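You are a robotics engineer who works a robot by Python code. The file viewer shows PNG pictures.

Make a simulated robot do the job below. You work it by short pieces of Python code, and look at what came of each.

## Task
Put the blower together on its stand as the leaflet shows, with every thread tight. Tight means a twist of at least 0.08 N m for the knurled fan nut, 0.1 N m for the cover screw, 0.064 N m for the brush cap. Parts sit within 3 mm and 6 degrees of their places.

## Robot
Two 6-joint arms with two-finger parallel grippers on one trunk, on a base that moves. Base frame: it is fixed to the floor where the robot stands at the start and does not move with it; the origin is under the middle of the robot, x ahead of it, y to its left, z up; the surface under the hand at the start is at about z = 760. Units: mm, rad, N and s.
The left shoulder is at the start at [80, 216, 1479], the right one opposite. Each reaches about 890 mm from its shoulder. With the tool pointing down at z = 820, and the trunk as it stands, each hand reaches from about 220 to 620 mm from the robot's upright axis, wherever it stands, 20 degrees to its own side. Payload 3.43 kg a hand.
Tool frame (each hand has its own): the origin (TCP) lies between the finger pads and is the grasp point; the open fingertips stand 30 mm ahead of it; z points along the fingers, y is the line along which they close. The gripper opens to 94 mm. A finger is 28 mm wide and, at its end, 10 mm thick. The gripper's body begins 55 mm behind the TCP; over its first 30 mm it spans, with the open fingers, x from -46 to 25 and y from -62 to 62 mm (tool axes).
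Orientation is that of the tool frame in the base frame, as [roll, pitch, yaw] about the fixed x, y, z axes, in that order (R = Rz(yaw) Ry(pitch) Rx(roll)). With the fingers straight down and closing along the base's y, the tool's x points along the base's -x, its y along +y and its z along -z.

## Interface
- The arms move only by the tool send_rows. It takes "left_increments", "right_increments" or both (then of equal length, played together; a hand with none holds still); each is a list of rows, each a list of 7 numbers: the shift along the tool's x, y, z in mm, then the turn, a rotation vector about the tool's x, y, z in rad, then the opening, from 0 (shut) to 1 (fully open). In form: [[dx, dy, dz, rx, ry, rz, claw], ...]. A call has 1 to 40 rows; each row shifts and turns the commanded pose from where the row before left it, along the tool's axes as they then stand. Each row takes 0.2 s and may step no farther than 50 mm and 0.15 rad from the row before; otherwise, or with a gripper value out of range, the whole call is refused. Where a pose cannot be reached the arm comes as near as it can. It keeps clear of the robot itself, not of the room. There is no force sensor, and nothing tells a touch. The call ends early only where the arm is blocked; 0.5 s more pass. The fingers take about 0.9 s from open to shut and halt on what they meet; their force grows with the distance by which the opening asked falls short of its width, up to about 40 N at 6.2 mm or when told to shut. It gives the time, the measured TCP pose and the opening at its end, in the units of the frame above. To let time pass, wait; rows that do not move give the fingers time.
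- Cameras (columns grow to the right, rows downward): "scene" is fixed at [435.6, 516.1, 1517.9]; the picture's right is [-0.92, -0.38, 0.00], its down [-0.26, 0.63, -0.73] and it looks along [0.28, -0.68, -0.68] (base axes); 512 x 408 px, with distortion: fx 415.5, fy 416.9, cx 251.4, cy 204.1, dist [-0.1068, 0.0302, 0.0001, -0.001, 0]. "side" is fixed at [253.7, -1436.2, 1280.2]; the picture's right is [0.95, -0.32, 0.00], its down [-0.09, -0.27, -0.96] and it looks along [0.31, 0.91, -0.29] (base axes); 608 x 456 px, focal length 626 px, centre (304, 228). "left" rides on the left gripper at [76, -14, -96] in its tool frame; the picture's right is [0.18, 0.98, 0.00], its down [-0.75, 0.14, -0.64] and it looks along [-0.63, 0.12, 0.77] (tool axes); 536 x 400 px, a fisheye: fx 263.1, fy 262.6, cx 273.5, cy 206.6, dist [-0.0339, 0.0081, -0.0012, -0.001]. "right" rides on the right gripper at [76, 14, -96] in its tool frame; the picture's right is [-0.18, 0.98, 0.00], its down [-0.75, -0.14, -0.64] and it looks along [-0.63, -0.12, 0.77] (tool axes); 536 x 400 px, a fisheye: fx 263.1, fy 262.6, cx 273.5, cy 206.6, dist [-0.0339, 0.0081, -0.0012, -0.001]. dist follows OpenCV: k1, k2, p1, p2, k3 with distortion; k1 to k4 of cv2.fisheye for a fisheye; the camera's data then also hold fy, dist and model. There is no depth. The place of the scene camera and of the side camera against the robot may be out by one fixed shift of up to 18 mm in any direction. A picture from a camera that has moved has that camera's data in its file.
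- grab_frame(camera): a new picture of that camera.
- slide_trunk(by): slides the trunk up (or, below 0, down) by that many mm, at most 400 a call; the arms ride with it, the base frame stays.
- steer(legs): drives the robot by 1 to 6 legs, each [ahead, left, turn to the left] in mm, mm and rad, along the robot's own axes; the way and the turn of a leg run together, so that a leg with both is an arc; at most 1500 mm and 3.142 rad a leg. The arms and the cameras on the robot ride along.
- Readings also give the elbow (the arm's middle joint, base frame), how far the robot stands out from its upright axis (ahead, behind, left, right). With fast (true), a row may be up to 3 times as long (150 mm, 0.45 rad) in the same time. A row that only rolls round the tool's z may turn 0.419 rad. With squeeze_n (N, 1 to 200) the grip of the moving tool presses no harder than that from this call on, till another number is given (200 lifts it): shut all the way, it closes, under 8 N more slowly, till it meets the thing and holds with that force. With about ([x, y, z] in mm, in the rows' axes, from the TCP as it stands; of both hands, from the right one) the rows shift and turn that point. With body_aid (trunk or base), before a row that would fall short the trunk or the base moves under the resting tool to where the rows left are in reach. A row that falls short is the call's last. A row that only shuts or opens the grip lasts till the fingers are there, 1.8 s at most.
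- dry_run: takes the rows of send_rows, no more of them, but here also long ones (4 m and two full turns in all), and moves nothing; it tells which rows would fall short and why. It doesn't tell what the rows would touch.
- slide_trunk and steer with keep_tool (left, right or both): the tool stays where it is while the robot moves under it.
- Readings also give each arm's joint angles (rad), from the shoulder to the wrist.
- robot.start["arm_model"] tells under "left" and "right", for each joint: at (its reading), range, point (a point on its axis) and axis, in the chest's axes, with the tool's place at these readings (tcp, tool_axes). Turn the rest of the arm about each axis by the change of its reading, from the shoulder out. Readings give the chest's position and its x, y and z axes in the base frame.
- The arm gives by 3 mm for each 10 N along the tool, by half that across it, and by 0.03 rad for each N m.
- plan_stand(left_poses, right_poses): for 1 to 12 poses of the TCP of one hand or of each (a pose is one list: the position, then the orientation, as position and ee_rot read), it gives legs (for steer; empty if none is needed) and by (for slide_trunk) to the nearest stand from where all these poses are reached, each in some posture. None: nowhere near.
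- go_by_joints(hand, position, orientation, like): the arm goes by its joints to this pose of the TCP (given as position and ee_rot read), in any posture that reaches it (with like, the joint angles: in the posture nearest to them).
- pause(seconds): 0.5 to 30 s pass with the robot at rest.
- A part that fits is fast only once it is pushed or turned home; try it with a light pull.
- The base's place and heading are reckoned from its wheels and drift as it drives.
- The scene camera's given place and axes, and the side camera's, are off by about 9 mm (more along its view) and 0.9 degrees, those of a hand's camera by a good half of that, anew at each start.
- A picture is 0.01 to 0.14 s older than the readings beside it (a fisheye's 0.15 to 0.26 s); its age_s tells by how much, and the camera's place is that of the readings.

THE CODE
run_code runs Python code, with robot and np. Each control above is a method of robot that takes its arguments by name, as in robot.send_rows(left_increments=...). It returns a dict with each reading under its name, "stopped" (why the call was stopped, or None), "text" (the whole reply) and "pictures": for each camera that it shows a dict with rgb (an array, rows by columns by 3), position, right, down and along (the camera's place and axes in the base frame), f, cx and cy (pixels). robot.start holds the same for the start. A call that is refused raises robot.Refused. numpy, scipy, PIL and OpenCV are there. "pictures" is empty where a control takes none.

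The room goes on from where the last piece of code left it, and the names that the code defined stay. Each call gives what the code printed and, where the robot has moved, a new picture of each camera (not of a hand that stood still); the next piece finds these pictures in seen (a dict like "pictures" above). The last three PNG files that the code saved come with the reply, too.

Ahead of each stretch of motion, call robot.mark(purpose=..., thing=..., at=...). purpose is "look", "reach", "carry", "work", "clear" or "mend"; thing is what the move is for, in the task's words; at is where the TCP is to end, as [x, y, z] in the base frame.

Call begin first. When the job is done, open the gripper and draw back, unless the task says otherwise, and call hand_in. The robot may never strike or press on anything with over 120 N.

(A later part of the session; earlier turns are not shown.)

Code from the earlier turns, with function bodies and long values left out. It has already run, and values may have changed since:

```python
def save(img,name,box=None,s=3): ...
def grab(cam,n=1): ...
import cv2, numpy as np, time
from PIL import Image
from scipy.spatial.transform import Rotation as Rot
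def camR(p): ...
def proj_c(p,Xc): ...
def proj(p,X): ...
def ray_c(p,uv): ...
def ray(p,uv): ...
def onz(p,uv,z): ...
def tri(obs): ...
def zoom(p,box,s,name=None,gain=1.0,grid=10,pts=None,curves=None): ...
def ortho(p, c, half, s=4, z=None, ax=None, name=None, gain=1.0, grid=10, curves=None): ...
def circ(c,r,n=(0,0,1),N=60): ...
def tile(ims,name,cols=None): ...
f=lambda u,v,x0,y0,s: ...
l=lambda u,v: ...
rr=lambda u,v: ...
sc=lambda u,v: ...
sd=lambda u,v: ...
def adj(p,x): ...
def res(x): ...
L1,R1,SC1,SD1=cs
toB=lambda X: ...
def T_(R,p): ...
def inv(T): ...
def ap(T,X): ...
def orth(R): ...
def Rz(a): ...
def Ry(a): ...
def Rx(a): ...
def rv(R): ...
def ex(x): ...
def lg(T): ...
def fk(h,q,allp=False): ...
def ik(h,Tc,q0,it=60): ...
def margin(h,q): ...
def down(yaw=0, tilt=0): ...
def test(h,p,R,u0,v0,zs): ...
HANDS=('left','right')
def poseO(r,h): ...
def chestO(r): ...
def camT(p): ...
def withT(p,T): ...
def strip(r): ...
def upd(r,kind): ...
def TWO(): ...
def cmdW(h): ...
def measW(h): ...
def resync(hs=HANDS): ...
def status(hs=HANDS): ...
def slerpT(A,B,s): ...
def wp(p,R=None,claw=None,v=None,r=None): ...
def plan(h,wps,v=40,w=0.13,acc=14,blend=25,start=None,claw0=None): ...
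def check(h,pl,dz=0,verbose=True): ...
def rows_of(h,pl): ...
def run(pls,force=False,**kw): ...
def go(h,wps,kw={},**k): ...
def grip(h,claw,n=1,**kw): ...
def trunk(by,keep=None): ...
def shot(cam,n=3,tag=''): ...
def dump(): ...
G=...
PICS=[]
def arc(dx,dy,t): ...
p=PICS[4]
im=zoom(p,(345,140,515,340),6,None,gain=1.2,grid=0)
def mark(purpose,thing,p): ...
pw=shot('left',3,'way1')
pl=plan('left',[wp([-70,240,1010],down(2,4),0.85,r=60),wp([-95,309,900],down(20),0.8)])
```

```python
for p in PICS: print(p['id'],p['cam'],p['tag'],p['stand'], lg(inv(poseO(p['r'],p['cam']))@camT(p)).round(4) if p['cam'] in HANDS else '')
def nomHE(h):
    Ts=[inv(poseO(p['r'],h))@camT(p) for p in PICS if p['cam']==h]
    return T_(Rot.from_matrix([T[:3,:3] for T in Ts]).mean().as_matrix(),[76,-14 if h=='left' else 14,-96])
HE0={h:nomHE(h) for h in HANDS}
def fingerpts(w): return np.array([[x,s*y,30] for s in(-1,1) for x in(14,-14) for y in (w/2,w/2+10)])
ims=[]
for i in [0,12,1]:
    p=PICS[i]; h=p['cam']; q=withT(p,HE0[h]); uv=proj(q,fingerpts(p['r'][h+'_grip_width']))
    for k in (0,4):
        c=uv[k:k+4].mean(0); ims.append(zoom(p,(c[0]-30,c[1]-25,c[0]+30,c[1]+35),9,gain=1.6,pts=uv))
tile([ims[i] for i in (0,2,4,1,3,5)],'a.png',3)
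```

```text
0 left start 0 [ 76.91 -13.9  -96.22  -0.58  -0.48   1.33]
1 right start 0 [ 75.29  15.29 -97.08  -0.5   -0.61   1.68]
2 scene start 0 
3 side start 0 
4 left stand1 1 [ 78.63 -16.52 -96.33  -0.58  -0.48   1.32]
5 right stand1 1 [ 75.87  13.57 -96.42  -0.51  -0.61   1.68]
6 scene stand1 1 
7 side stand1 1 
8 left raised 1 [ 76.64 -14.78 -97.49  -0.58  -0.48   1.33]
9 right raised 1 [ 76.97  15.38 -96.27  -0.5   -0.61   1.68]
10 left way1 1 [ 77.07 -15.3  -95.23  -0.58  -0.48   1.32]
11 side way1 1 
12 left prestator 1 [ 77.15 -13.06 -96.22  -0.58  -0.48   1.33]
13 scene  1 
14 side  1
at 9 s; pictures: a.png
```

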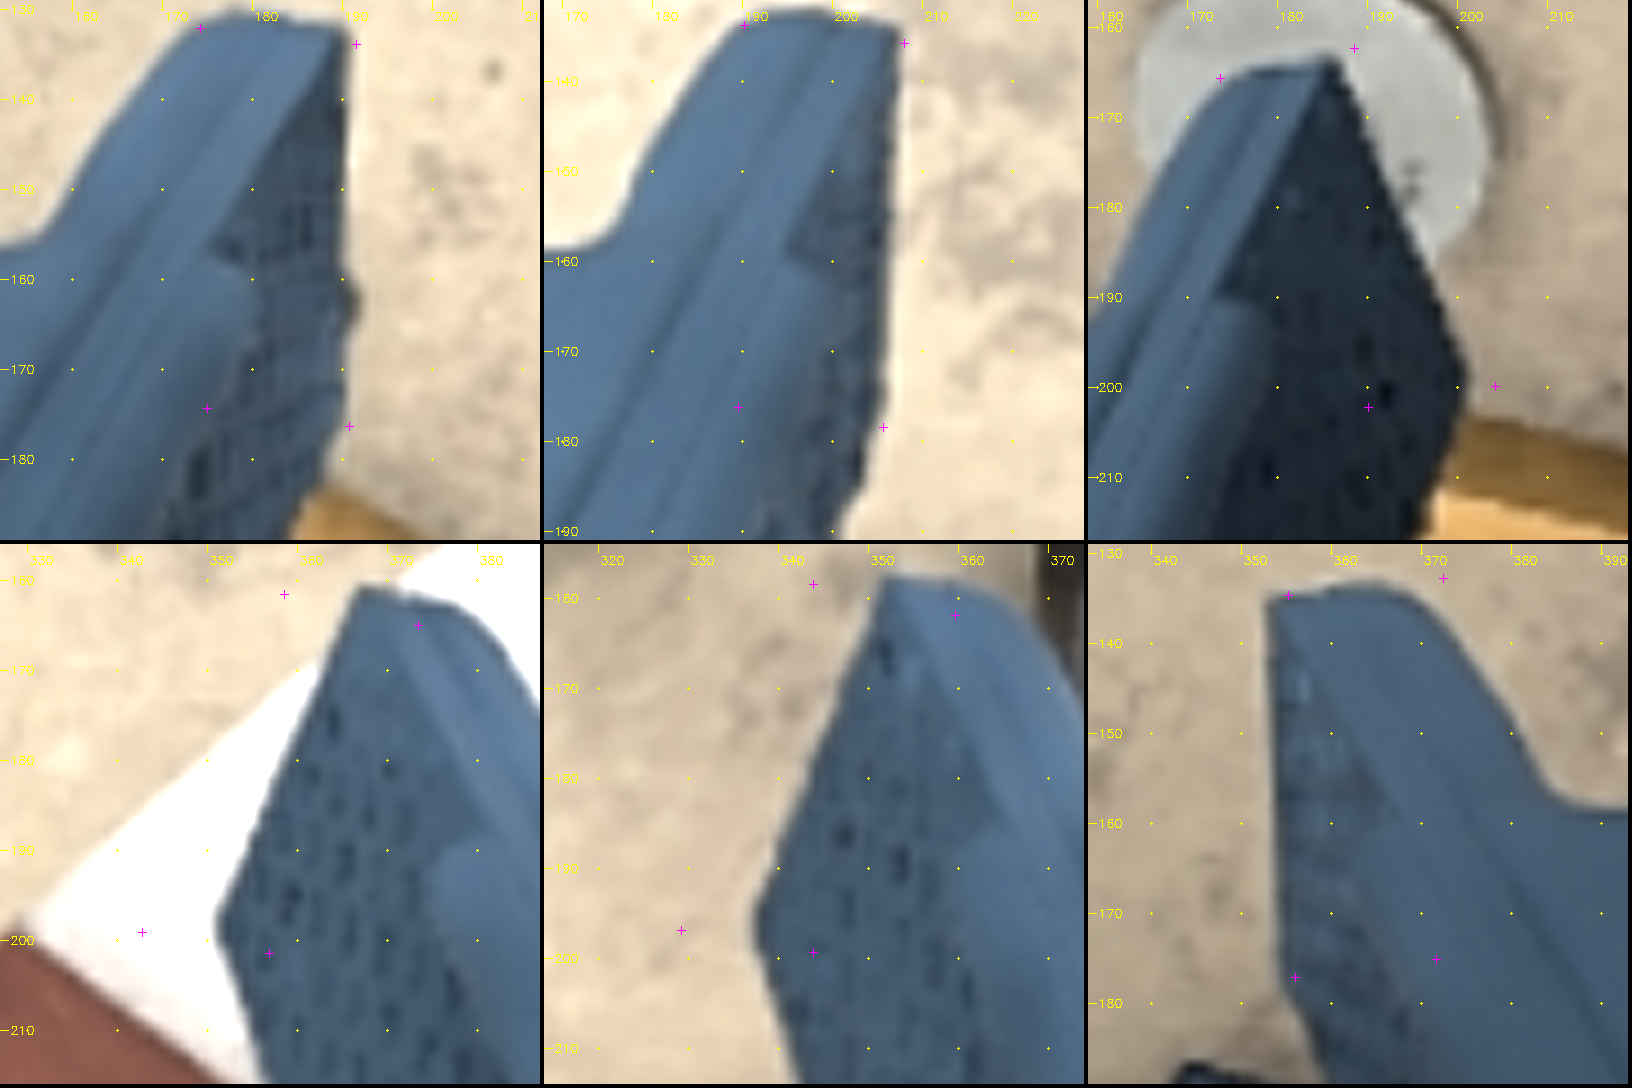

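```python
lib4 = r'''
from scipy.sparse import lil_matrix
BOX=(-205,400,-410,570); TS=1.5
def tcpO(p):
    h=p['cam']; return slerpT(p['cmd'][h],poseO(p['r'],h),0.7)
def guess(p):
    h=p['cam']
    if h in HANDS: return G['TWO'][p['stand']]@tcpO(p)@G['HE'][h]
    return G['FIX'][h]
def W(p): 
    if isinstance(p,int): p=PICS[p]
    return withT(p,p['T'] if ('T' in p and p['cam'] in HANDS) else guess(p))
_u=np.arange(BOX[0],BOX[1],1/TS); _v=np.arange(BOX[2],BOX[3],1/TS); _UU,_VV=np.meshgrid(_u,_v,indexing='ij')
def tabimg(p):
    q=W(p); X=np.stack([_UU,_VV,np.full_like(_UU,G['zt'])],-1).reshape(-1,3)
    Xc=(X-q['position'])@camR(q); uv=proj_c(q,Xc).reshape(_UU.shape+(2,)).astype(np.float32)
    im=p['f32']; Hh,Ww=im.shape[:2]
    o=cv2.remap(im,uv[...,0],uv[...,1],cv2.INTER_CUBIC)
    ang=np.arctan2(np.hypot(Xc[:,0],Xc[:,1]),Xc[:,2]).reshape(_UU.shape)
    ok=(uv[...,0]>2)&(uv[...,0]<Ww-3)&(uv[...,1]>2)&(uv[...,1]<Hh-3)&(ang<(1.02 if p['cam'] in HANDS else 0.75))
    b=cv2.GaussianBlur(o,(0,0),1.5); s=b.sum(2)+1e-3; c1=(b[...,0]-b[...,2])/s; c2=(b[...,1]-(b[...,0]+b[...,2])/2)/s
    m=ok&(c1>0.025)&(c1<0.11)&(abs(c2)<0.02)&(s>120)&(s<700)
    if m.sum()<500: return None
    c0=np.median(c1[m]); s0=np.median(s[m]); m&=(abs(c1-c0)<0.022)&(s>0.55*s0)&(s<1.35*s0)
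    m=cv2.morphologyEx(m.astype(np.uint8),cv2.MORPH_CLOSE,np.ones((5,5),np.uint8))
    m=cv2.erode(m,np.ones((11,11),np.uint8)).astype(np.float32)
    g=np.log(np.maximum(o.sum(2),20))
    d=X.reshape(_UU.shape+(3,))-q['position']; dist=np.linalg.norm(d,axis=2); res=dist/q['f']*np.sqrt(dist/np.abs(d[...,2]))
    hp=(g-cv2.GaussianBlur(g*m,(0,0),5*TS)/(cv2.GaussianBlur(m,(0,0),5*TS)+1e-3))*m
    return dict(hp=hp.astype(np.float32),m=m,res=res.astype(np.float32),q=q)
def match(A,B,search=8,half=20,step=26,thr=0.62):
    out=[]; n=int(half*TS); S=int(search*TS)
    for i in range(n+S,A['hp'].shape[0]-n-S,int(step*TS)):
        for j in range(n+S,A['hp'].shape[1]-n-S,int(step*TS)):
            ma=A['m'][i-n:i+n+1,j-n:j+n+1]; mb=B['m'][i-n:i+n+1,j-n:j+n+1]
            if (ma*mb).mean()<0.7: continue
            ra,rb=A['res'][i,j],B['res'][i,j]; rr_=max(ra,rb)
            if rr_>4: continue
            sa=TS*np.sqrt(0.25+0.45*(rr_**2-ra**2)); sb=TS*np.sqrt(0.25+0.45*(rr_**2-rb**2))
            a=cv2.GaussianBlur(A['hp'][i-n:i+n+1,j-n:j+n+1],(0,0),sa)*ma*mb
            b=cv2.GaussianBlur(B['hp'][i-n-S:i+n+S+1,j-n-S:j+n+S+1],(0,0),sb)
            c=cv2.matchTemplate(b,a,cv2.TM_CCORR_NORMED,mask=(ma*mb)); c=np.nan_to_num(c,nan=0,posinf=0,neginf=0)
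            y,x=np.unravel_index(c.argmax(),c.shape)
            if c[y,x]<thr or min(x,y)<1 or max(x,y)>2*S-1: continue
            Hm=np.array([[c[y-1,x]+c[y+1,x]-2*c[y,x],(c[y+1,x+1]+c[y-1,x-1]-c[y+1,x-1]-c[y-1,x+1])/4],[0,c[y,x-1]+c[y,x+1]-2*c[y,x]]]); Hm[1,0]=Hm[0,1]
            ev=np.linalg.eigvalsh(-Hm)
            if ev[0]<0.15*ev[1] or ev[0]<=0: continue
            dd=-np.linalg.solve(Hm,[(c[y+1,x]-c[y-1,x])/2,(c[y,x+1]-c[y,x-1])/2])
            Xa=np.array([_u[i],_v[j],G['zt']]); Xb=Xa+np.r_[(y-S+dd[0])/TS,(x-S+dd[1])/TS,0]
            out.append(np.r_[proj(A['q'],Xa),proj(B['q'],Xb),0.12*np.hypot(ra,rb)*(1+3*(1-c[y,x]))])
    return np.array(out).reshape(-1,5)
def rayz(T,dc,z):
    d=dc@T[:3,:3].T; return T[:3,3]+d*((z-T[2,3])/d[:,2])[:,None]
def solve(params,blocks,verbose=False,**kw):
    """params: dict name->array; blocks: list of (names, fn(*arrays)->residual, robust)"""
    keys=list(params); off=np.r_[0,np.cumsum([len(params[k]) for k in keys])]; ix={k:slice(off[i],off[i+1]) for i,k in enumerate(keys)}
    x=np.concatenate([np.asarray(params[k],float) for k in keys]); n=len(x)
    for it in range(kw.get('iters',12)):
        Hs=np.zeros((n,n)); g=np.zeros(n); cost=0
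        for names,fn,rob in blocks:
            a=[x[ix[k]].copy() for k in names]; r=np.ravel(fn(*a)); w=1/(1+(r/rob)**2) if rob else np.ones(len(r))
            if rob and it<3: w=np.sqrt(w)
            cols=[]; idx=[]
            for m_,k in enumerate(names):
                for c in range(len(a[m_])):
                    a[m_][c]+=1e-5; cols.append((np.ravel(fn(*a))-r)/1e-5); a[m_][c]-=1e-5; idx.append(ix[k].start+c)
            J=np.array(cols).T; np.add.at(Hs,np.ix_(idx,idx),J.T@(J*w[:,None])); np.add.at(g,idx,J.T@(w*r)); cost+=(w*r*r).sum()
        dx=-np.linalg.solve(Hs+1e-6*np.eye(n),g); x+=dx
        if verbose: print(it,round(cost,1),np.abs(dx).max().round(4))
        if np.abs(dx).max()<0.004 and it>=3: break
    sd=np.sqrt(np.diag(np.linalg.inv(Hs+1e-6*np.eye(n))))
    return {k:x[ix[k]] for k in keys},{k:sd[ix[k]] for k in keys}
def exm(x):
    r=np.asarray(x[3:6])*1e-3; t=np.sqrt(r@r); K=np.array([[0,-r[2],r[1]],[r[2],0,-r[0]],[-r[1],r[0],0]])
    R=np.eye(3)+K+K@K/2 if t<1e-6 else np.eye(3)+np.sin(t)/t*K+(1-np.cos(t))/t**2*K@K
    return T_(R,x[:3])
def lgm(T):
    R=T[:3,:3]; return np.r_[T[:3,3],500*np.array([R[2,1]-R[1,2],R[0,2]-R[2,0],R[1,0]-R[0,1]])]
'''
open('lib4.py','w').write(lib4); exec(lib4)
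G['HE']={h:HE0[h].copy() for h in HANDS}; G['zt']=760.0
G['FIX']={'scene':G['TWO'][0]@camT(SC1),'side':G['TWO'][0]@camT(SD1)}
FING={'left':[((14,-47.05),(190.6,132.3),.4),((-14,-47.05),(189.8,175.5),1.5),((14,47.05),(366.3,160.5),.4),((-14,47.05),(350.7,198),.7),((14,-37.8),(207.3,134.5),.4),((14,37.8),(351.2,157.3),.4),((-14,37.8),(337,196.3),.7)],
 'right':[((14,-46.95),(186.3,163),.4),((-14,-46.95),(201.3,198),.7),((14,46.95),(352.6,135),.4),((-14,46.95),(353.8,177.5),1.0)]}
def fingres(h,HE):
    X=np.array([[a[0][0],a[0][1],30] for a in FING[h]]); uv=np.array([a[1] for a in FING[h]]); s=np.array([a[2] for a in FING[h]])
    return (proj_c(PICS[0],ap(inv(HE),X))-uv)/s[:,None]
for h in HANDS:
    o,sd_=solve({'x':np.zeros(6)},[(['x'],lambda x:fingres(h,HE0[h]@exm(x)),0),(['x'],lambda x:x/[3,3,5,6,6,6],0)])
    G['HE'][h]=HE0[h]@exm(o['x']); print(h,o['x'],sd_['x'],G['HE'][h][:3,3],fingres(h,G['HE'][h]).ravel())
t=time.time()
ids=[0,1,4,5,8,9,10,12,6,7]
TI={i:tabimg(PICS[i]) for i in ids}
tile([np.clip(128+TI[i]['hp'][::-2,::-2]*700,0,255).astype(np.uint8)[...,None].repeat(3,2)*TI[i]['m'][::-2,::-2,None].astype(np.uint8) for i in [0,4,10,12,1,6]],'a.png',2)
PAIR={}
for a in range(len(ids)):
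    for b in range(a+1,len(ids)):
        m=match(TI[ids[a]],TI[ids[b]],search=12)
        if len(m)>=3:
            PAIR[ids[a],ids[b]]=m; d=onz(TI[ids[b]]['q'],m[:,2:4],760)-onz(TI[ids[a]]['q'],m[:,:2],760)
            print(ids[a],ids[b],len(m),np.median(d,0)[:2],d.std(0)[:2])
print(time.time()-t)
```

```text
left [-1.46 -1.55  7.56 -4.61 -5.79  9.23] [0.83 0.74 0.36 5.45 5.42 2.56] [ 72.12 -14.76 -89.22] [-0.52  0.19  0.3   1.13  0.35 -0.73 -1.26  2.14  1.38 -0.8   0.27 -0.84 -1.86  1.45]
right [ 1.43 -0.54 -0.34 -3.    0.91 -1.85] [0.9  0.81 0.48 5.57 5.5  2.98] [ 76.36  15.52 -95.91] [-0.16 -1.31  0.98  2.6  -0.21 -0.05 -0.37 -0.06]
0 1 44 [-1.06 -6.47] [0.75 0.62]
0 4 142 [ 3.74 -1.37] [0.39 1.04]
0 5 9 [-0.96 -7.93] [0.63 0.35]
0 8 148 [ 4.29 -2.32] [0.59 1.14]
0 9 12 [ 1.02 -6.82] [0.23 0.45]
0 10 114 [ 5.72 -1.  ] [0.6  1.57]
0 12 136 [-0.21 -1.31] [2.75 1.69]
0 6 196 [-1.6  -1.49] [1.84 1.92]
0 7 56 [ 2.18 -3.6 ] [2.48 1.07]
1 4 26 [2.36 2.31] [1.84 1.74]
1 5 43 [-1.12 -2.68] [0.39 0.19]
1 8 26 [3.02 1.12] [1.73 1.82]
1 9 45 [-0.21 -2.59] [0.23 0.27]
1 10 21 [1.65 3.87] [2.01 0.79]
1 12 24 [2.52 5.05] [0.83 0.58]
1 6 75 [-0.28  1.25] [1.2  1.95]
1 7 50 [-1.07  2.97] [0.85 1.11]
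4 5 22 [-4.16 -4.87] [0.94 0.36]
4 8 222 [ 0.65 -1.03] [0.24 0.29]
4 9 31 [-2.25 -4.17] [1.08 0.54]
4 10 130 [1.79 0.72] [0.53 0.71]
4 12 82 [-4.74  0.38] [2.66 2.48]
4 6 126 [-5.07  1.41] [1.7 1.5]
4 7 90 [-0.12 -0.88] [2.46 0.54]
5 8 23 [5.16 3.8 ] [1.06 0.24]
5 9 71 [0.87 0.22] [0.59 0.46]
5 10 21 [2.83 6.51] [1.66 0.48]
5 12 9 [-3.13  9.31] [0.74 0.4 ]
5 6 40 [1.53 2.26] [0.87 2.2 ]
5 7 50 [0.19 5.36] [1.63 0.78]
8 9 33 [-3.01 -2.78] [1.07 0.52]
8 10 130 [1.13 1.69] [0.61 0.61]
8 12 80 [-5.29  1.39] [2.59 2.38]
8 6 132 [-5.68  2.2 ] [1.7  1.43]
8 7 93 [-0.93  0.64] [2.31 0.64]
9 10 26 [2.   6.39] [1.57 1.2 ]
9 12 11 [-5.26  8.27] [0.81 0.71]
9 6 45 [0.51 2.1 ] [0.47 1.73]
9 7 61 [-0.56  5.34] [1.58 1.1 ]
10 12 61 [-6.59  0.16] [1.67 2.19]
10 6 116 [-6.21  0.11] [2.63 1.93]
10 7 71 [-2.77 -1.33] [2.22 0.62]
12 6 119 [-1.44 -0.67] [3.76 1.72]
12 7 28 [ 5.67 -3.74] [2.42 1.09]
6 7 84 [-1.04  2.74] [1.08 3.38]
14.155131340026855
at 9 s; pictures: a.png
```

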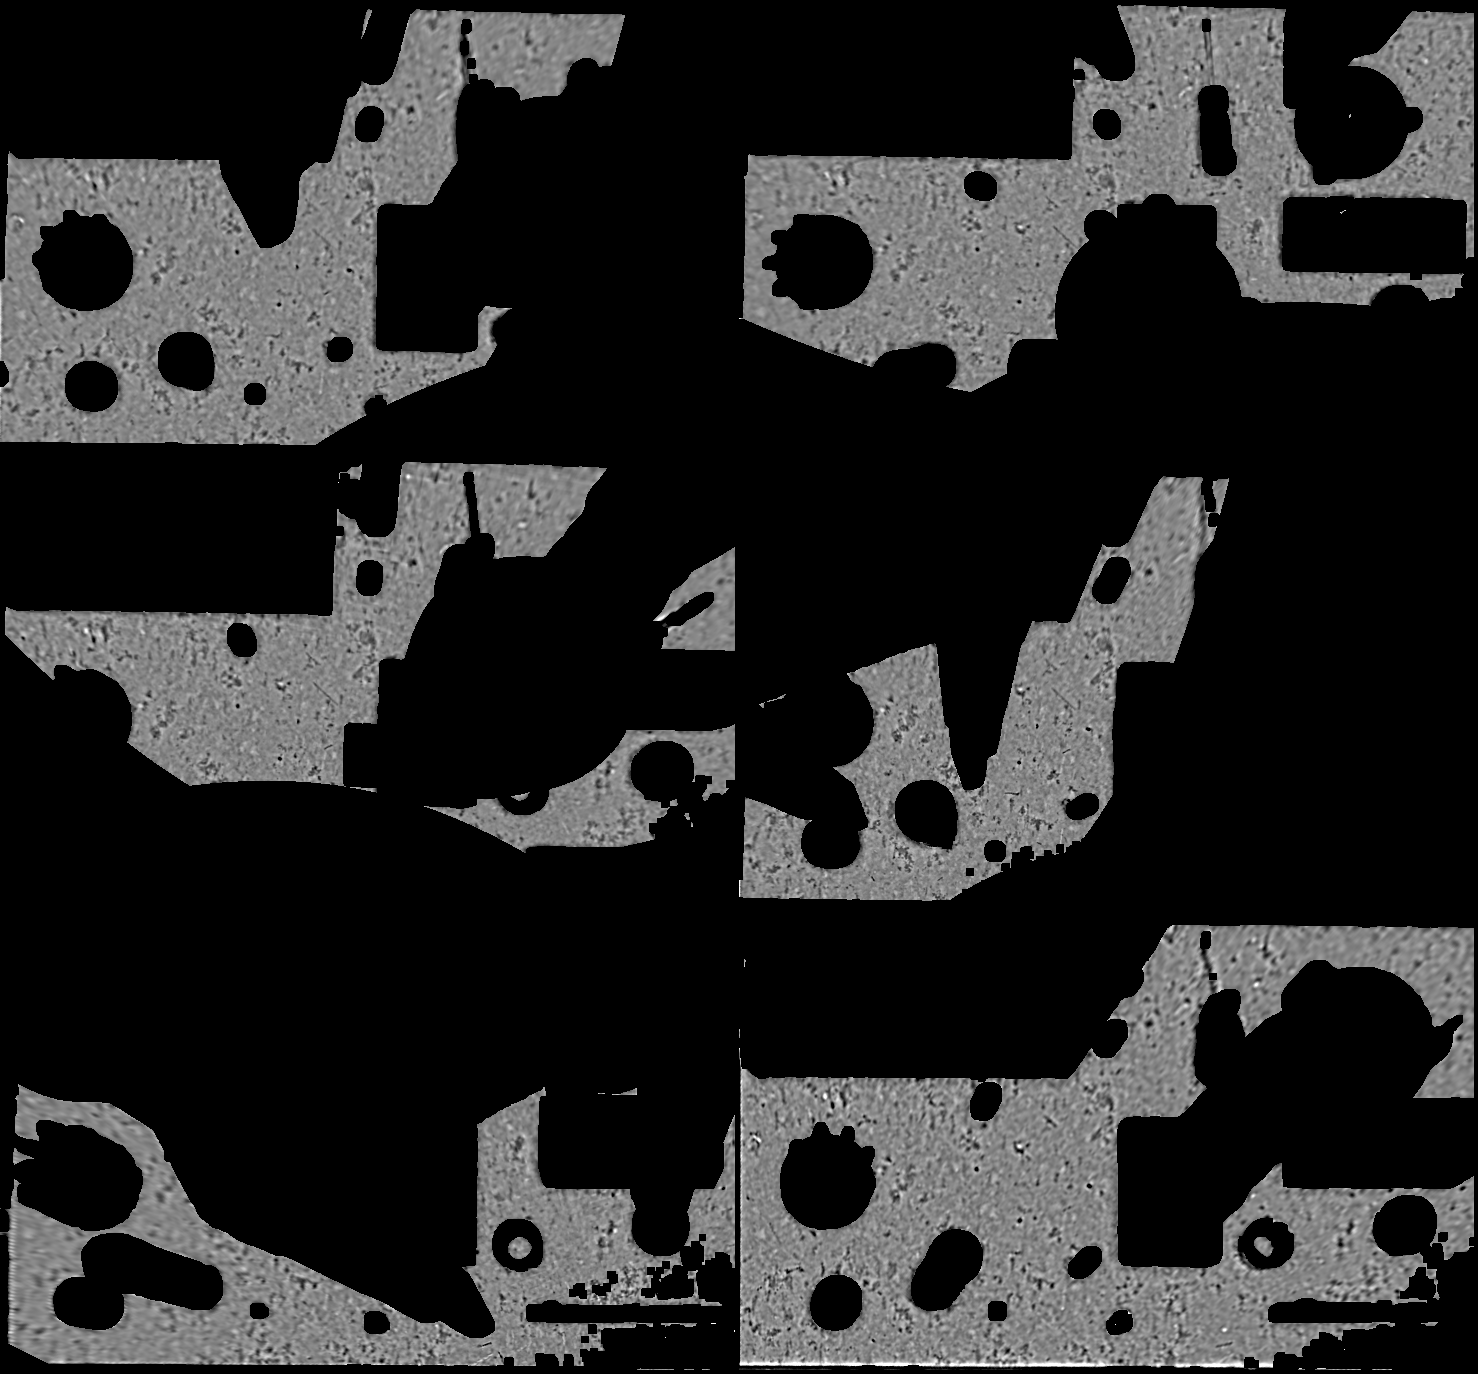

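```python
lib5 = r'''
def fingres(h,HE,g=(0,0,0)):
    X=np.array([[a[0][0]+np.sign(a[0][0])*g[0],a[0][1]+np.sign(a[0][1])*g[1],30+g[2]] for a in FING[h]]); uv=np.array([a[1] for a in FING[h]]); s=np.array([a[2] for a in FING[h]])
    return (proj_c(PICS[0],ap(inv(HE),X))-uv)/s[:,None]
def ba(ids,pairs,ptobs={},refstand=1,verbose=False,freeze=()):
    prm={'zt':np.array([G['zt']]),'fg':np.zeros(3)}; bl=[]; T0={}
    key=lambda i:('p%d'%i if PICS[i]['cam'] in HANDS else PICS[i]['cam'])
    for i in ids: T0[key(i)]=camT(W(i)); prm[key(i)]=np.zeros(6)
    for h in HANDS:
        prm[h]=lgm(inv(HE0[h])@G['HE'][h])
        bl.append(([h],lambda x:x/[3,3,6,7,7,7],0)); bl.append(([h,'fg'],lambda x,g,h=h:fingres(h,HE0[h]@exm(x),g),3))
    bl.append((['fg'],lambda g:g/[0.5,0.5,0.3],0)); bl.append((['zt'],lambda z:(z-760)/10,0))
    stands=sorted({PICS[i]['stand'] for i in ids})
    for s in stands:
        prm['s%d'%s]=np.zeros(6); sg=np.array([20,20,0.3,20e-0*0+0.5,0.5,20]) if s!=refstand else np.array([1e-3,1e-3,1e-3,0.5,0.5,1e-3])
        bl.append((['s%d'%s],lambda x,sg=sg:x/sg,0))
    def standT(s,x):
        c=T_(np.eye(3),[-540,0,0]); return c@exm(x)@inv(c)@G['TWO'][s]
    for i in ids:
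        p=PICS[i]; h=p['cam']; k=key(i)
        if h in HANDS:
            def fn(x,he,st,p=p,h=h,k=k):
                tcp=inv(standT(p['stand'],st))@T0[k]@exm(x)@inv(HE0[h]@exm(he))
                camr=camT(p)@inv(HE0[h])
                return np.r_[lgm(inv(poseO(p['r'],h))@tcp)/[.6,.6,.6,1.,1.,1.],lgm(inv(p['cmd'][h])@tcp)/[.8,.8,.8,3,3,3]]
            bl.append(([k,h,'s%d'%p['stand']],fn,3))
        else: bl.append(([k],lambda x:x/30,0))
    for (a,b),m in pairs.items():
        if a not in ids or b not in ids or key(a)==key(b): continue
        da,db=ray_c(PICS[a],m[:,:2]),ray_c(PICS[b],m[:,2:4]); s=m[:,4:5]*1.5
        bl.append(([key(a),key(b),'zt'],lambda xa,xb,z,a=a,b=b,da=da,db=db,s=s:(rayz(T0[key(a)]@exm(xa),da,z[0])-rayz(T0[key(b)]@exm(xb),db,z[0]))[:,:2]/s,2))
    for n,obs in ptobs.items():
        obs=[o for o in obs if o[0] in ids]
        if len(obs)<2: continue
        prm['X'+n]=tri([(W(i),uv) for i,uv,s in obs])[0]
        for i,uv,s in obs: bl.append(([key(i),'X'+n],lambda x,X,i=i,uv=uv,s=s:(proj_c(PICS[i],ap(inv(T0[key(i)]@exm(x)),X))[0]-uv)/s,2))
    o,sd_=solve(prm,bl,verbose)
    for h in HANDS: G['HE'][h]=HE0[h]@exm(o[h]); print(h,'HE',o[h],'sd',sd_[h],G['HE'][h][:3,3])
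    G['zt']=o['zt'][0]; print('zt',o['zt'],sd_['zt'],'fg',o['fg'])
    for s in stands: G['TWO'][s]=standT(s,o['s%d'%s]); print('stand',s,o['s%d'%s])
    for i in ids:
        k=key(i); T=T0[k]@exm(o[k])
        if PICS[i]['cam'] in HANDS: PICS[i]['T']=T
        else: G['FIX'][k]=T
    return o,sd_
def tcpV(p):
    if isinstance(p,int): p=PICS[p]
    return camT(W(p))@inv(G['HE'][p['cam']])
def wdiff(A,B): return np.r_[A[:3,3]-B[:3,3],1000*rv(A[:3,:3]@B[:3,:3].T)]
def report(ids):
    for i in ids:
        p=PICS[i]; h=p['cam']
        if h in HANDS: S=G['TWO'][p['stand']]; print(i,h,p['tag'],'vis-meas',wdiff(tcpV(p),S@poseO(p['r'],h)).round(1),'vis-cmd',wdiff(tcpV(p),S@p['cmd'][h]).round(1))
'''
open('lib5.py','w').write(lib5); exec(lib5)
t=time.time()
o,sd_=ba(ids,PAIR,verbose=True); report(ids); print(time.time()-t)
TI={i:tabimg(PICS[i]) for i in ids}; PAIR={}
for a in range(len(ids)):
    for b in range(a+1,len(ids)):
        m=match(TI[ids[a]],TI[ids[b]],search=3)
        if len(m)>=3:
            PAIR[ids[a],ids[b]]=m; d=onz(TI[ids[b]]['q'],m[:,2:4],G['zt'])-onz(TI[ids[a]]['q'],m[:,:2],G['zt'])
            if a in(0,2,7): print(ids[a],ids[b],len(m),np.median(d,0)[:2],d.std(0)[:2],np.median(m[:,4]).round(2))
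o,sd_=ba(ids,PAIR); report(ids)
for h in HANDS: print(fingres(h,G['HE'][h],o['fg']).ravel())
```

```text
0 34313.0 8.6369
1 424.7 0.5161
2 407.9 0.0129
3 375.5 0.0907
4 375.2 0.0095
5 375.2 0.0012
left HE [-1.16 -0.89  5.87 -5.12 -7.11  2.82] sd [0.15 0.29 0.96 0.66 0.75 0.69] [ 72.75 -14.57 -90.93]
right HE [ 1.89  0.03 -2.56 -4.54 -1.86  0.77] sd [0.21 0.31 1.   0.79 0.83 0.78] [ 77.24  16.16 -97.98]
zt [759.29] [1.02] fg [-0.47  0.72 -0.04]
stand 0 [ 0.13 -0.2   0.02 -0.17  0.31 -1.62]
stand 1 [ 0.   -0.   -0.   -0.34 -0.47  0.  ]
0 left start vis-meas [-0.  -0.  -0.2 -0.9  0.4 -0.3] vis-cmd [-0.  -0.  -0.2 -0.9  0.4 -0.3]
1 right start vis-meas [0.  0.  0.2 0.7 0.9 0.3] vis-cmd [0.  0.  0.2 0.7 0.9 0.3]
4 left stand1 vis-meas [ 0.  -0.5  0.5  1.2 -1.3 -0.2] vis-cmd [ 0.  -0.5  0.5  1.2 -1.3 -0.2]
5 right stand1 vis-meas [ 0.  -0.3  0.5 -0.3 -1.1 -0.3] vis-cmd [ 0.  -0.3  0.5 -0.3 -1.1 -0.3]
8 left raised vis-meas [ 0.2  0.9  0.3  1.4  0.2 -0.2] vis-cmd [-0.5  0.4 -0.4  0.8  0.2 -0.8]
9 right raised vis-meas [ 0.3  0.6 -0.1 -0.7  0.6 -0.2] vis-cmd [-0.4  0.2 -0.1 -0.1 -0.4 -0.8]
10 left way1 vis-meas [-0.1 -0.6 -1.5 -0.1  1.2  0.5] vis-cmd [-0.8  0.1 -1.  -2.4 -2.8  1.5]
12 left prestator vis-meas [ 0.3  0.6  0.1 -1.5 -1.2  0.7] vis-cmd [ 0.4 -0.7 -0.1 -2.4 -0.5  0.8]
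1.0157103538513184
0 1 41 [ 0.05 -0.03] [0.13 0.22] 0.52
0 4 152 [-0.01 -0.01] [0.2  0.25] 0.51
0 5 10 [ 0.16 -0.18] [0.18 0.19] 0.8
0 8 160 [-0.02  0.01] [0.21 0.26] 0.52
0 9 12 [0.17 0.  ] [0.29 0.22] 0.82
0 10 126 [-0.06  0.01] [0.27 0.28] 0.45
0 12 140 [ 0.03 -0.01] [0.16 0.2 ] 0.37
0 6 200 [-0.    0.02] [0.18 0.18] 0.59
0 7 57 [0.02 0.02] [0.23 0.49] 0.84
4 5 22 [-0.13 -0.02] [0.22 0.16] 0.66
4 8 243 [-0.01  0.02] [0.14 0.11] 0.49
4 9 31 [-0.03 -0.02] [0.19 0.19] 0.59
4 10 142 [-0.01  0.02] [0.2  0.25] 0.46
4 12 88 [ 0.01 -0.  ] [0.14 0.18] 0.41
4 6 131 [-0.02  0.05] [0.22 0.18] 0.63
4 7 94 [-0.04  0.05] [0.23 0.36] 0.66
12 6 122 [-0.04  0.02] [0.18 0.17] 0.53
12 7 33 [0.04 0.05] [0.25 0.42] 0.85
left HE [-1.17 -0.87  5.96 -4.84 -7.04  2.99] sd [0.14 0.29 0.96 0.65 0.75 0.69] [ 72.67 -14.57 -90.88]
right HE [ 1.87  0.04 -2.48 -4.37 -1.72  0.7 ] sd [0.21 0.31 1.   0.78 0.83 0.78] [ 77.19  16.12 -97.93]
zt [759.32] [1.02] fg [-0.47  0.7  -0.04]
stand 0 [-0.37  0.19  0.11 -0.17  0.15 -0.24]
stand 1 [ 0.   -0.   -0.   -0.2  -0.25 -0.  ]
0 left start vis-meas [ 0.   0.  -0.  -1.   0.3 -0.2] vis-cmd [ 0.   0.  -0.  -1.   0.3 -0.2]
1 right start vis-meas [-0.  -0.   0.3  0.7  0.7  0.3] vis-cmd [-0.  -0.   0.3  0.7  0.7  0.3]
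4 left stand1 vis-meas [ 0.1 -0.6  0.4  1.3 -1.3 -0.2] vis-cmd [ 0.1 -0.6  0.4  1.3 -1.3 -0.2]
5 right stand1 vis-meas [ 0.  -0.3  0.5 -0.4 -1.  -0.2] vis-cmd [ 0.  -0.3  0.5 -0.4 -1.  -0.2]
8 left raised vis-meas [ 0.3  0.8  0.2  1.4  0.2 -0.2] vis-cmd [-0.5  0.3 -0.5  0.8  0.2 -0.8]
9 right raised vis-meas [ 0.3  0.6 -0.3 -0.6  0.7 -0.2] vis-cmd [-0.3  0.2 -0.3  0.  -0.3 -0.8]
10 left way1 vis-meas [-0.1 -0.6 -1.6 -0.1  1.3  0.5] vis-cmd [-0.7  0.1 -1.1 -2.4 -2.7  1.5]
12 left prestator vis-meas [ 0.2  0.6  0.2 -1.4 -1.2  0.6] vis-cmd [ 0.3 -0.6 -0.  -2.3 -0.5  0.6]
[-0.63 -0.47  0.14 -0.37  0.22  1.12 -0.55  0.63  0.56 -1.29  0.65  0.9  -0.94 -0.19]
[ 0.52 -0.17  0.49  0.64 -0.65  0.05 -0.4  -1.98]
at 9 s; pictures: none, as the robot has not moved
```

```python
lib6 = r'''
from scipy.ndimage import map_coordinates
def basis(n):
    n=np.array(n,float); n/=np.linalg.norm(n); a=np.array([1.,0,0]) if abs(n[0])<0.9 else np.array([0,0,1.]); a=a-n*(a@n); a/=np.linalg.norm(a); return a,np.cross(n,a),n
def edgepts(q,uv,nrm,win=2.0,pol=0,thr=4,chan=None):
    s=np.arange(-win-1,win+1.01,0.25); P=uv[:,None,:]+s[None,:,None]*nrm[:,None,:]; im=q['f32']
    ok=(P[...,0].min(1)>1)&(P[...,0].max(1)<im.shape[1]-2)&(P[...,1].min(1)>1)&(P[...,1].max(1)<im.shape[0]-2)
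    v=cv2.remap(im,P[...,0].astype(np.float32),P[...,1].astype(np.float32),cv2.INTER_CUBIC)
    d=v[:,4:]-v[:,:-4]; sc=s[2:-2]
    if chan is not None: g=d@np.array(chan,float)*(pol or 1); g=g if pol else abs(g)
    elif pol: g=d.mean(2)*pol
    else: g=np.linalg.norm(d,axis=2)/1.73
    k=g.argmax(1); ok&=(k>1)&(k<len(sc)-2)&(g.max(1)>thr); k=np.clip(k,2,len(sc)-3); i=np.arange(len(k))
    a,b,c=g[i,k-2],g[i,k],g[i,k+2]; t=sc[k]+0.5*np.clip(0.5*(a-c)/(a-2*b+c-1e-9),-1,1)
    return (uv+t[:,None]*nrm)[ok],ok
def cedges(q,c,r,n=(0,0,1),arc=(0,360),N=72,**k):
    a,b,n=basis(n); arcs=arc if isinstance(arc[0],(tuple,list)) else [arc]
    t=np.concatenate([np.radians(np.arange(x[0],x[1],360/N)) for x in arcs]); e=np.cos(t)[:,None]*a+np.sin(t)[:,None]*b; tg=np.cross(n,e)
    uv=proj(q,c+r*e); tn=proj(q,c+r*e+0.05*tg)-uv; tn/=np.linalg.norm(tn,axis=1)[:,None]; nr=np.stack([tn[:,1],-tn[:,0]],1)
    out=((proj(q,c+(r+0.05)*e)-uv)*nr).sum(1); nr*=np.sign(out)[:,None]
    pts_,ok=edgepts(q,uv,nr,**k); return pts_,np.abs(out[ok])/0.05
def cres(q,d,sc,c,r,n=(0,0,1)):
    n=np.array(n,float); t=((c-q['position'])@n)/(d@n); X=q['position']+d*t[:,None]
    return (np.linalg.norm(X-c,axis=1)-r)*sc
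def fitc(c0,circs,prior={},wins=(2.5,1.5,1.2),n=(0,0,1),show=True,cprior=None):
    """coaxial circles. circs: name->dict(z,r,obs=[(pic,arc,pol[,chan])],sz,sr); c0: point on axis with z=0 offset"""
    a,b,nn=basis(n); c0=np.array(list(c0)+[0]*(3-len(c0)),float)
    prm={'c':np.zeros(2)}; 
    for k,v in circs.items(): prm[k]=np.array([v['z'],v['r']],float)
    cen=lambda c,z:c0+c[0]*a+c[1]*b+z*nn
    for win in wins:
        bl=[]; E=[]
        for k,v in circs.items():
            bl.append(([k],lambda x,v=v:(x-[v['z'],v['r']])/[v.get('sz',10),v.get('sr',10)],0))
            for ob in v['obs']:
                q=ob[0] if isinstance(ob[0],dict) else W(ob[0])
                uv,sc=cedges(q,cen(prm['c'],prm[k][0]),prm[k][1],nn,ob[1],win=win,pol=ob[2],chan=ob[3] if len(ob)>3 else None)
                if len(uv)<3: continue
                d=ray(q,uv); f=lambda c,x,q=q,d=d,sc=sc:cres(q,d,sc,cen(c,x[0]),x[1],nn)/0.25
                bl.append((['c',k],f,1.5)); E.append((k,q,uv,f))
        if cprior: bl.append((['c'],lambda c:c/cprior,0))
        prm,sd=solve(prm,bl)
    C=cen(prm['c'],0)
    if show:
        print('centre',C,'sd',sd['c'])
        for k in circs: print('  ',k,'z,r',prm[k],'sd',sd[k],[(e[1].get('id'),len(e[2]),round(float(np.median(abs(e[3](prm['c'],prm[k]))))*0.25,2)) for e in E if e[0]==k])
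    return C,{k:prm[k] for k in circs},E
def showfit(E,name,s=5,gain=1.2,pad=12,cols=None):
    ims=[]
    for i in dict.fromkeys(e[1].get('id') for e in E):
        es=[e for e in E if e[1].get('id')==i]; uv=np.vstack([e[2] for e in es]); lo=uv.min(0)-pad; hi=uv.max(0)+pad
        ims.append(zoom(es[0][1],(lo[0],lo[1],hi[0],hi[1]),s,gain=gain,grid=0,curves=[e[2] for e in es]))
    tile(ims,name,cols)
'''
open('lib6.py','w').write(lib6); exec(lib6)
tile([ortho(W(i),[0,0,972],100,s=3,gain=1.3) for i in (0,4,10,6)]+[ortho(W(i),[-95,309,815],50,s=6,gain=1.3) for i in (12,0)],'a.png',3)
```

```text
at 9 s; pictures: a.png
```

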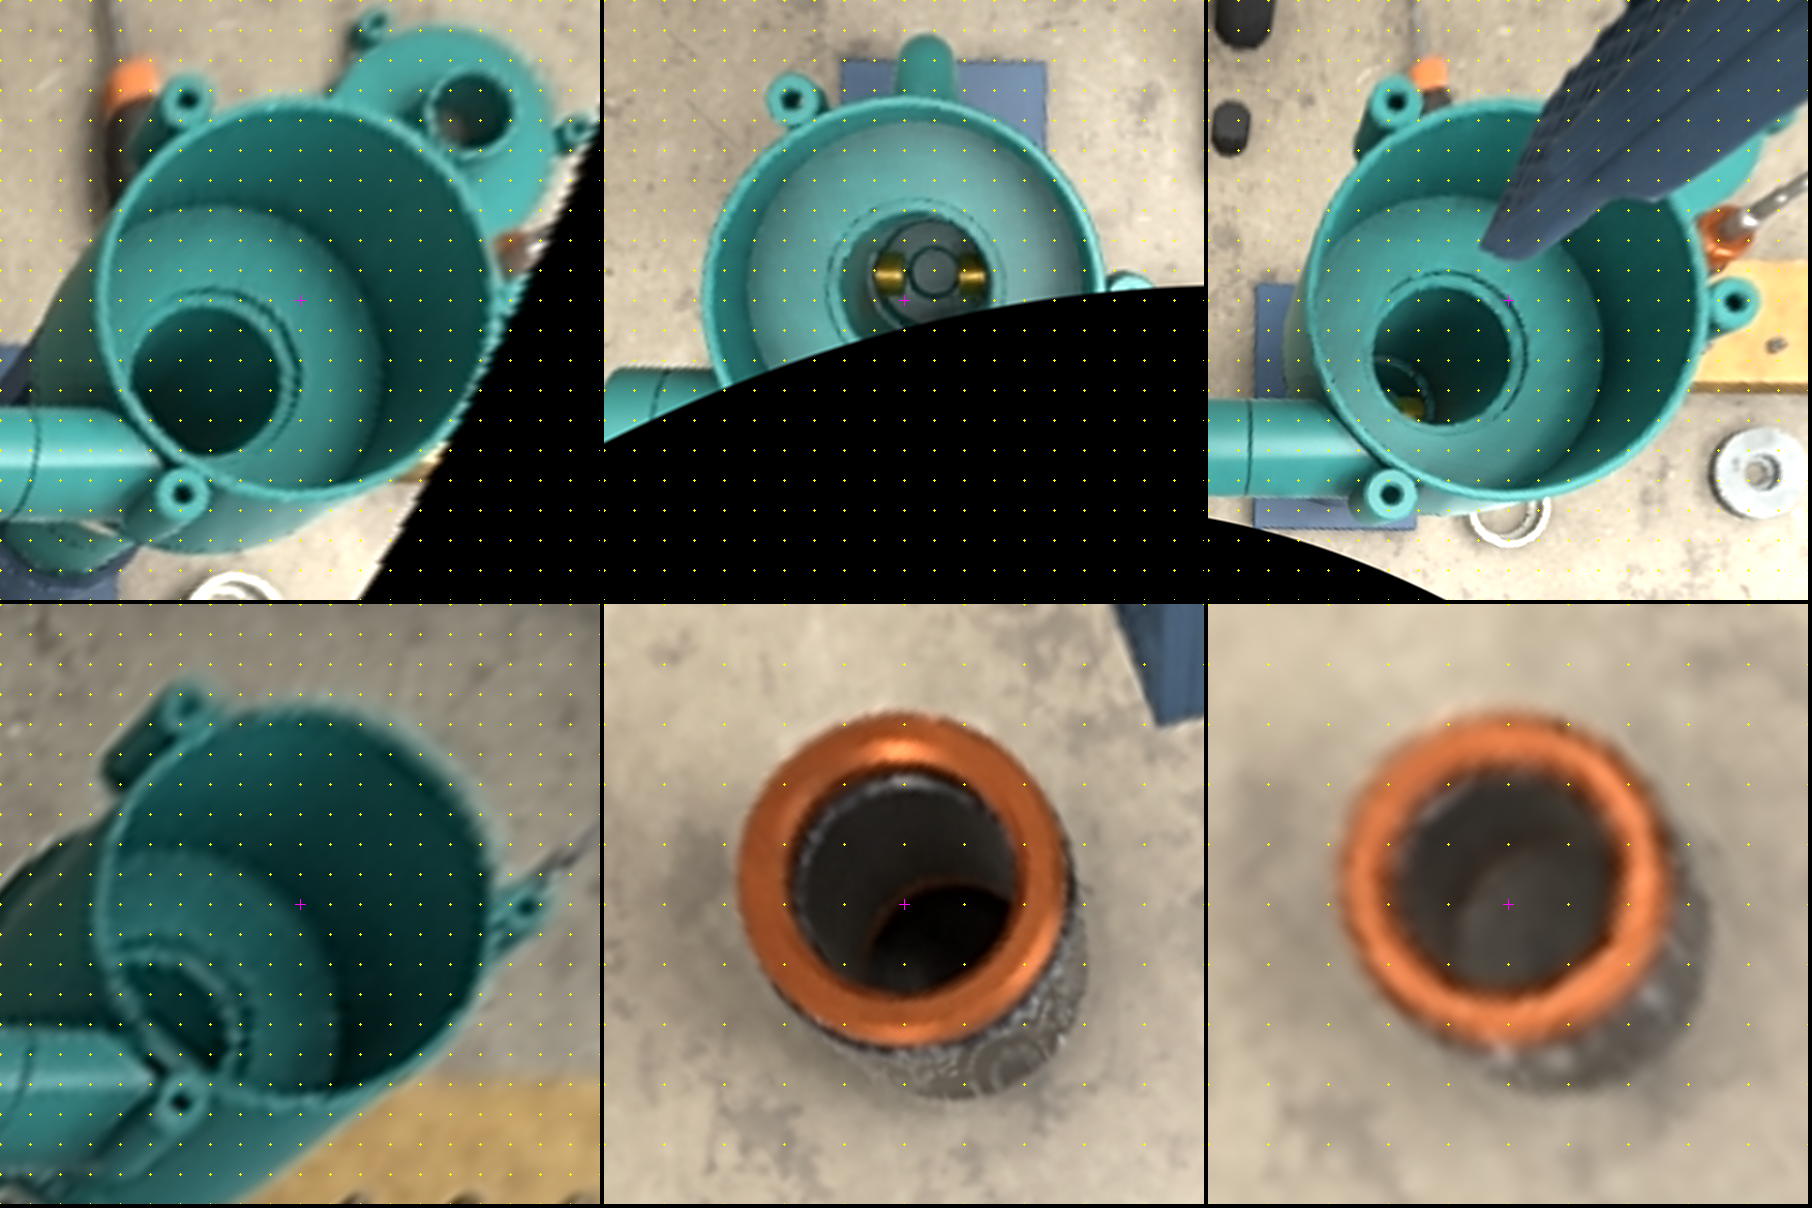

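```python
C,cs_,E=fitc([0.5,0.3],{
 'rim_in':dict(z=972,r=64,obs=[(10,[(10,100),(200,320)],1),(4,(-80,100),1),(8,(-80,100),1),(0,[(-60,90),(200,260)],1)]),
 'bore':dict(z=924,r=30,obs=[(10,(0,360),1),(4,(-90,100),1),(8,(-90,100),1),(0,(-160,90),1)]),
 'floor':dict(z=926,r=64,obs=[(10,[(10,40),(200,330)],-1),(4,(-80,100),-1),(0,(-140,20),-1)]),
 },wins=(3,2,1.2))
showfit(E,'a.png',4,cols=2)
def blob(q,uv,rad,dark=True,it=4):
    uv=np.array(uv,float); g=q['f32'].mean(2)
    for _ in range(it):
        s=np.arange(-rad,rad+.01,0.25); X,Y=np.meshgrid(s,s); m=X**2+Y**2<=rad**2
        v=cv2.remap(g,(uv[0]+X).astype(np.float32),(uv[1]+Y).astype(np.float32),cv2.INTER_CUBIC)
        if not dark: v=-v
        w=np.clip((np.percentile(v[m],80)+v[m].min())/2-v,0,None)*m; uv=uv+[(w*X).sum()/w.sum(),(w*Y).sum()/w.sum()]
    return uv
BOSS={}
for n,X,ii in [('b1',(-65,39,972),(0,10,6)),('b2',(66.5,37.5,972),(0,4,8,10)),('b3',(-0.5,-75.5,972),(10,6))]:
    obs=[(W(i),blob(W(i),proj(W(i),X),5*W(i)['f']/np.linalg.norm(W(i)['position']-X))) for i in ii]; BOSS[n],e=tri(obs); print(n,BOSS[n],e)
print(np.mean(list(BOSS.values()),0))
C2,cs2,E2=fitc([-91,309.5],{'top':dict(z=813,r=27,obs=[(12,(0,360),-1,(1,-.5,-.5)),(0,(0,360),-1,(1,-.5,-.5)),(4,(-90,90),-1,(1,-.5,-.5)),(6,(-120,120),-1,(1,-.5,-.5))])})
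showfit(E2,'b.png',6)
```

```text
centre [0.77 0.08 0.  ] sd [0.03 0.03]
   rim_in z,r [970.92  64.27] sd [0.1  0.04] [(10, 39, 0.41), (4, 36, 0.17), (8, 36, 0.22), (0, 42, 0.18)]
   bore z,r [926.06  29.39] sd [0.08 0.03] [(10, 72, 0.2), (4, 38, 0.19), (8, 38, 0.15), (0, 50, 0.1)]
   floor z,r [931.4   63.68] sd [0.13 0.07] [(10, 27, 0.12), (4, 35, 0.13), (0, 31, 0.08)]
b1 [-64.57  38.48 970.86] [array([ 0.2, -0.3]), array([-0.2,  0.2]), array([-0.1, -0.1])]
b2 [ 66.64  37.52 971.98] [array([0.1, 0. ]), array([-0.1, -0.1]), array([-0.2, -0.3]), array([0.4, 0.4])]
b3 [ -0.48 -76.1  971.47] [array([-0.1,  0. ]), array([-0.,  0.])]
[  0.53  -0.04 971.44]
centre [-90.81 309.39   0.  ] sd [0.06 0.04]
   top z,r [814.91  27.34] sd [0.13 0.03] [(12, 72, 0.16), (0, 72, 0.23), (4, 36, 0.22), (6, 48, 0.11)]
at 9 s; pictures: a.png
```

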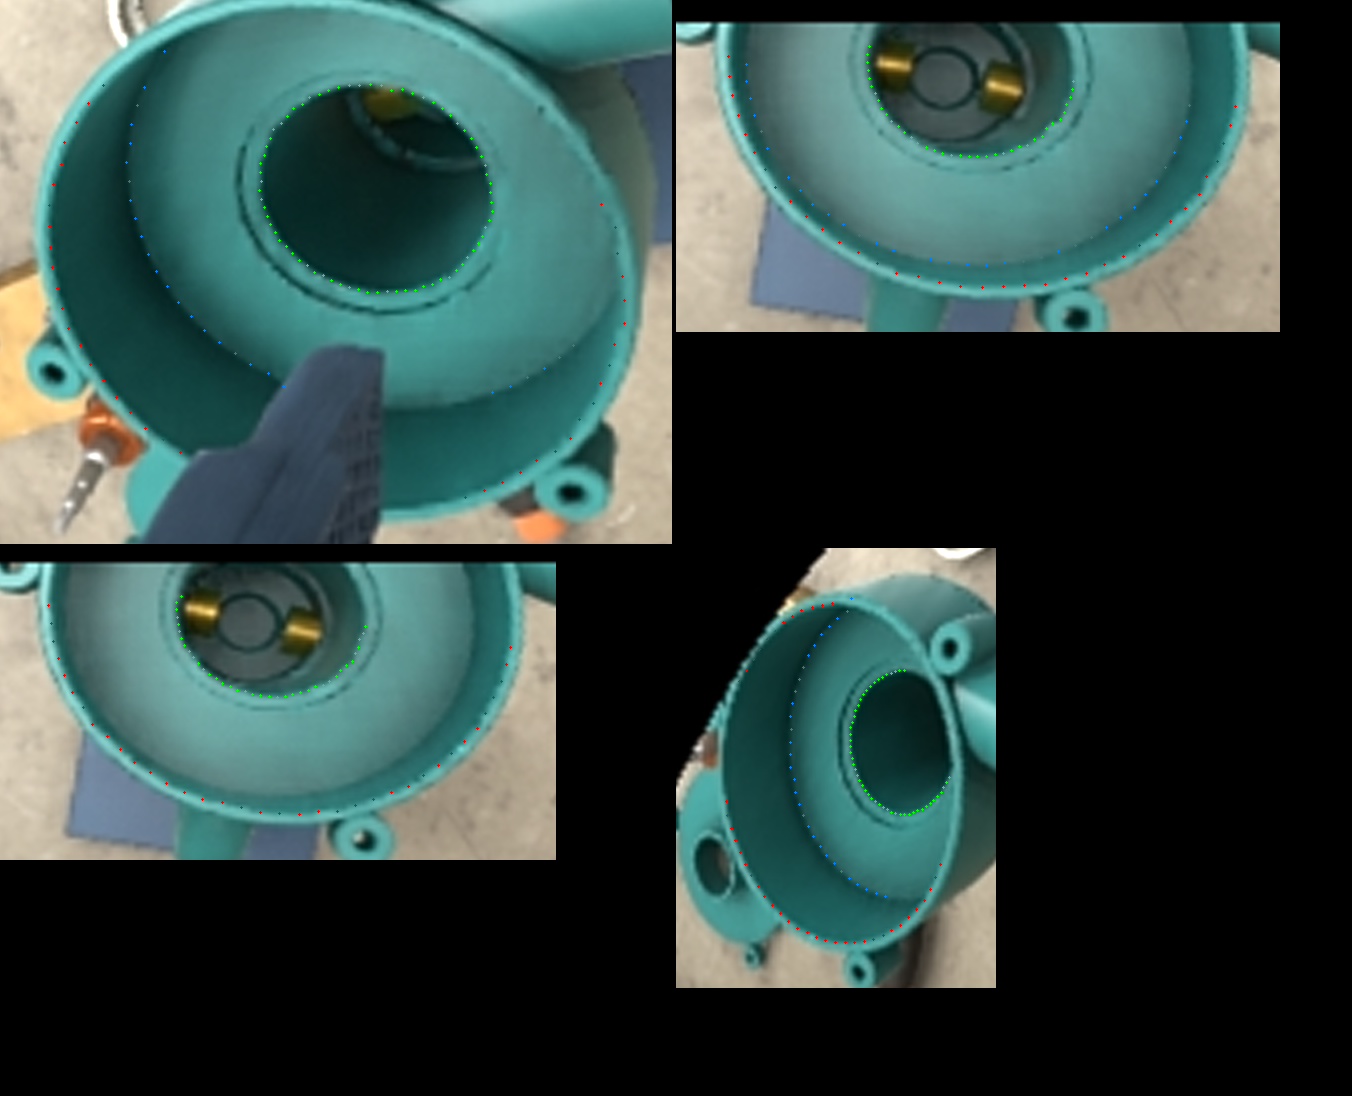

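```python
H0=np.array([0.7,0.05,0])
ims=[]
for i in (10,4):
    q=W(i); c=proj(q,H0+[0,0,860]); 
    ims.append(zoom(q,(c[0]-32,c[1]-25,c[0]+32,c[1]+35),11,gain=2.2,grid=0,curves=[proj(q,circ(H0+[0,0,z],29.4,N=40)) for z in (860,840)]))
q=W(12); c=proj(q,[-90.8,309.4,800])
ims.append(zoom(q,(c[0]-50,c[1]-45,c[0]+50,c[1]+55),7,gain=1.5,grid=0,curves=[proj(q,circ([-90.8,309.4,z],29,N=40)) for z in (810,768)]))
q=W(6); c=proj(q,[-90.8,309.4,790])
ims.append(zoom(q,(c[0]-25,c[1]-25,c[0]+25,c[1]+25),13,gain=2,grid=0,curves=[proj(q,circ([-90.8,309.4,z],29,N=30)) for z in (810,768)]))
tile(ims,'a.png',2)
# finger outline on the plane x=+14 / x=16 in the tool frame
q=withT(PICS[0],G['HE']['left'])
a=ortho(q,[14,-60,0],(30,45),s=8,ax=(np.array([0,1.,0]),np.array([0,0,1.])),gain=1.7,grid=5)
q=W(14); T=tcpV(9)
b=ortho(q,ap(T,[0,-60,-50]),(110,110),s=3.3,ax=(np.array([1.,0,0]),np.array([0,0,-1.])),gain=1.5,grid=10)
tile([a,b],'b.png')
```

```text
at 9 s; pictures: a.png, b.png
```

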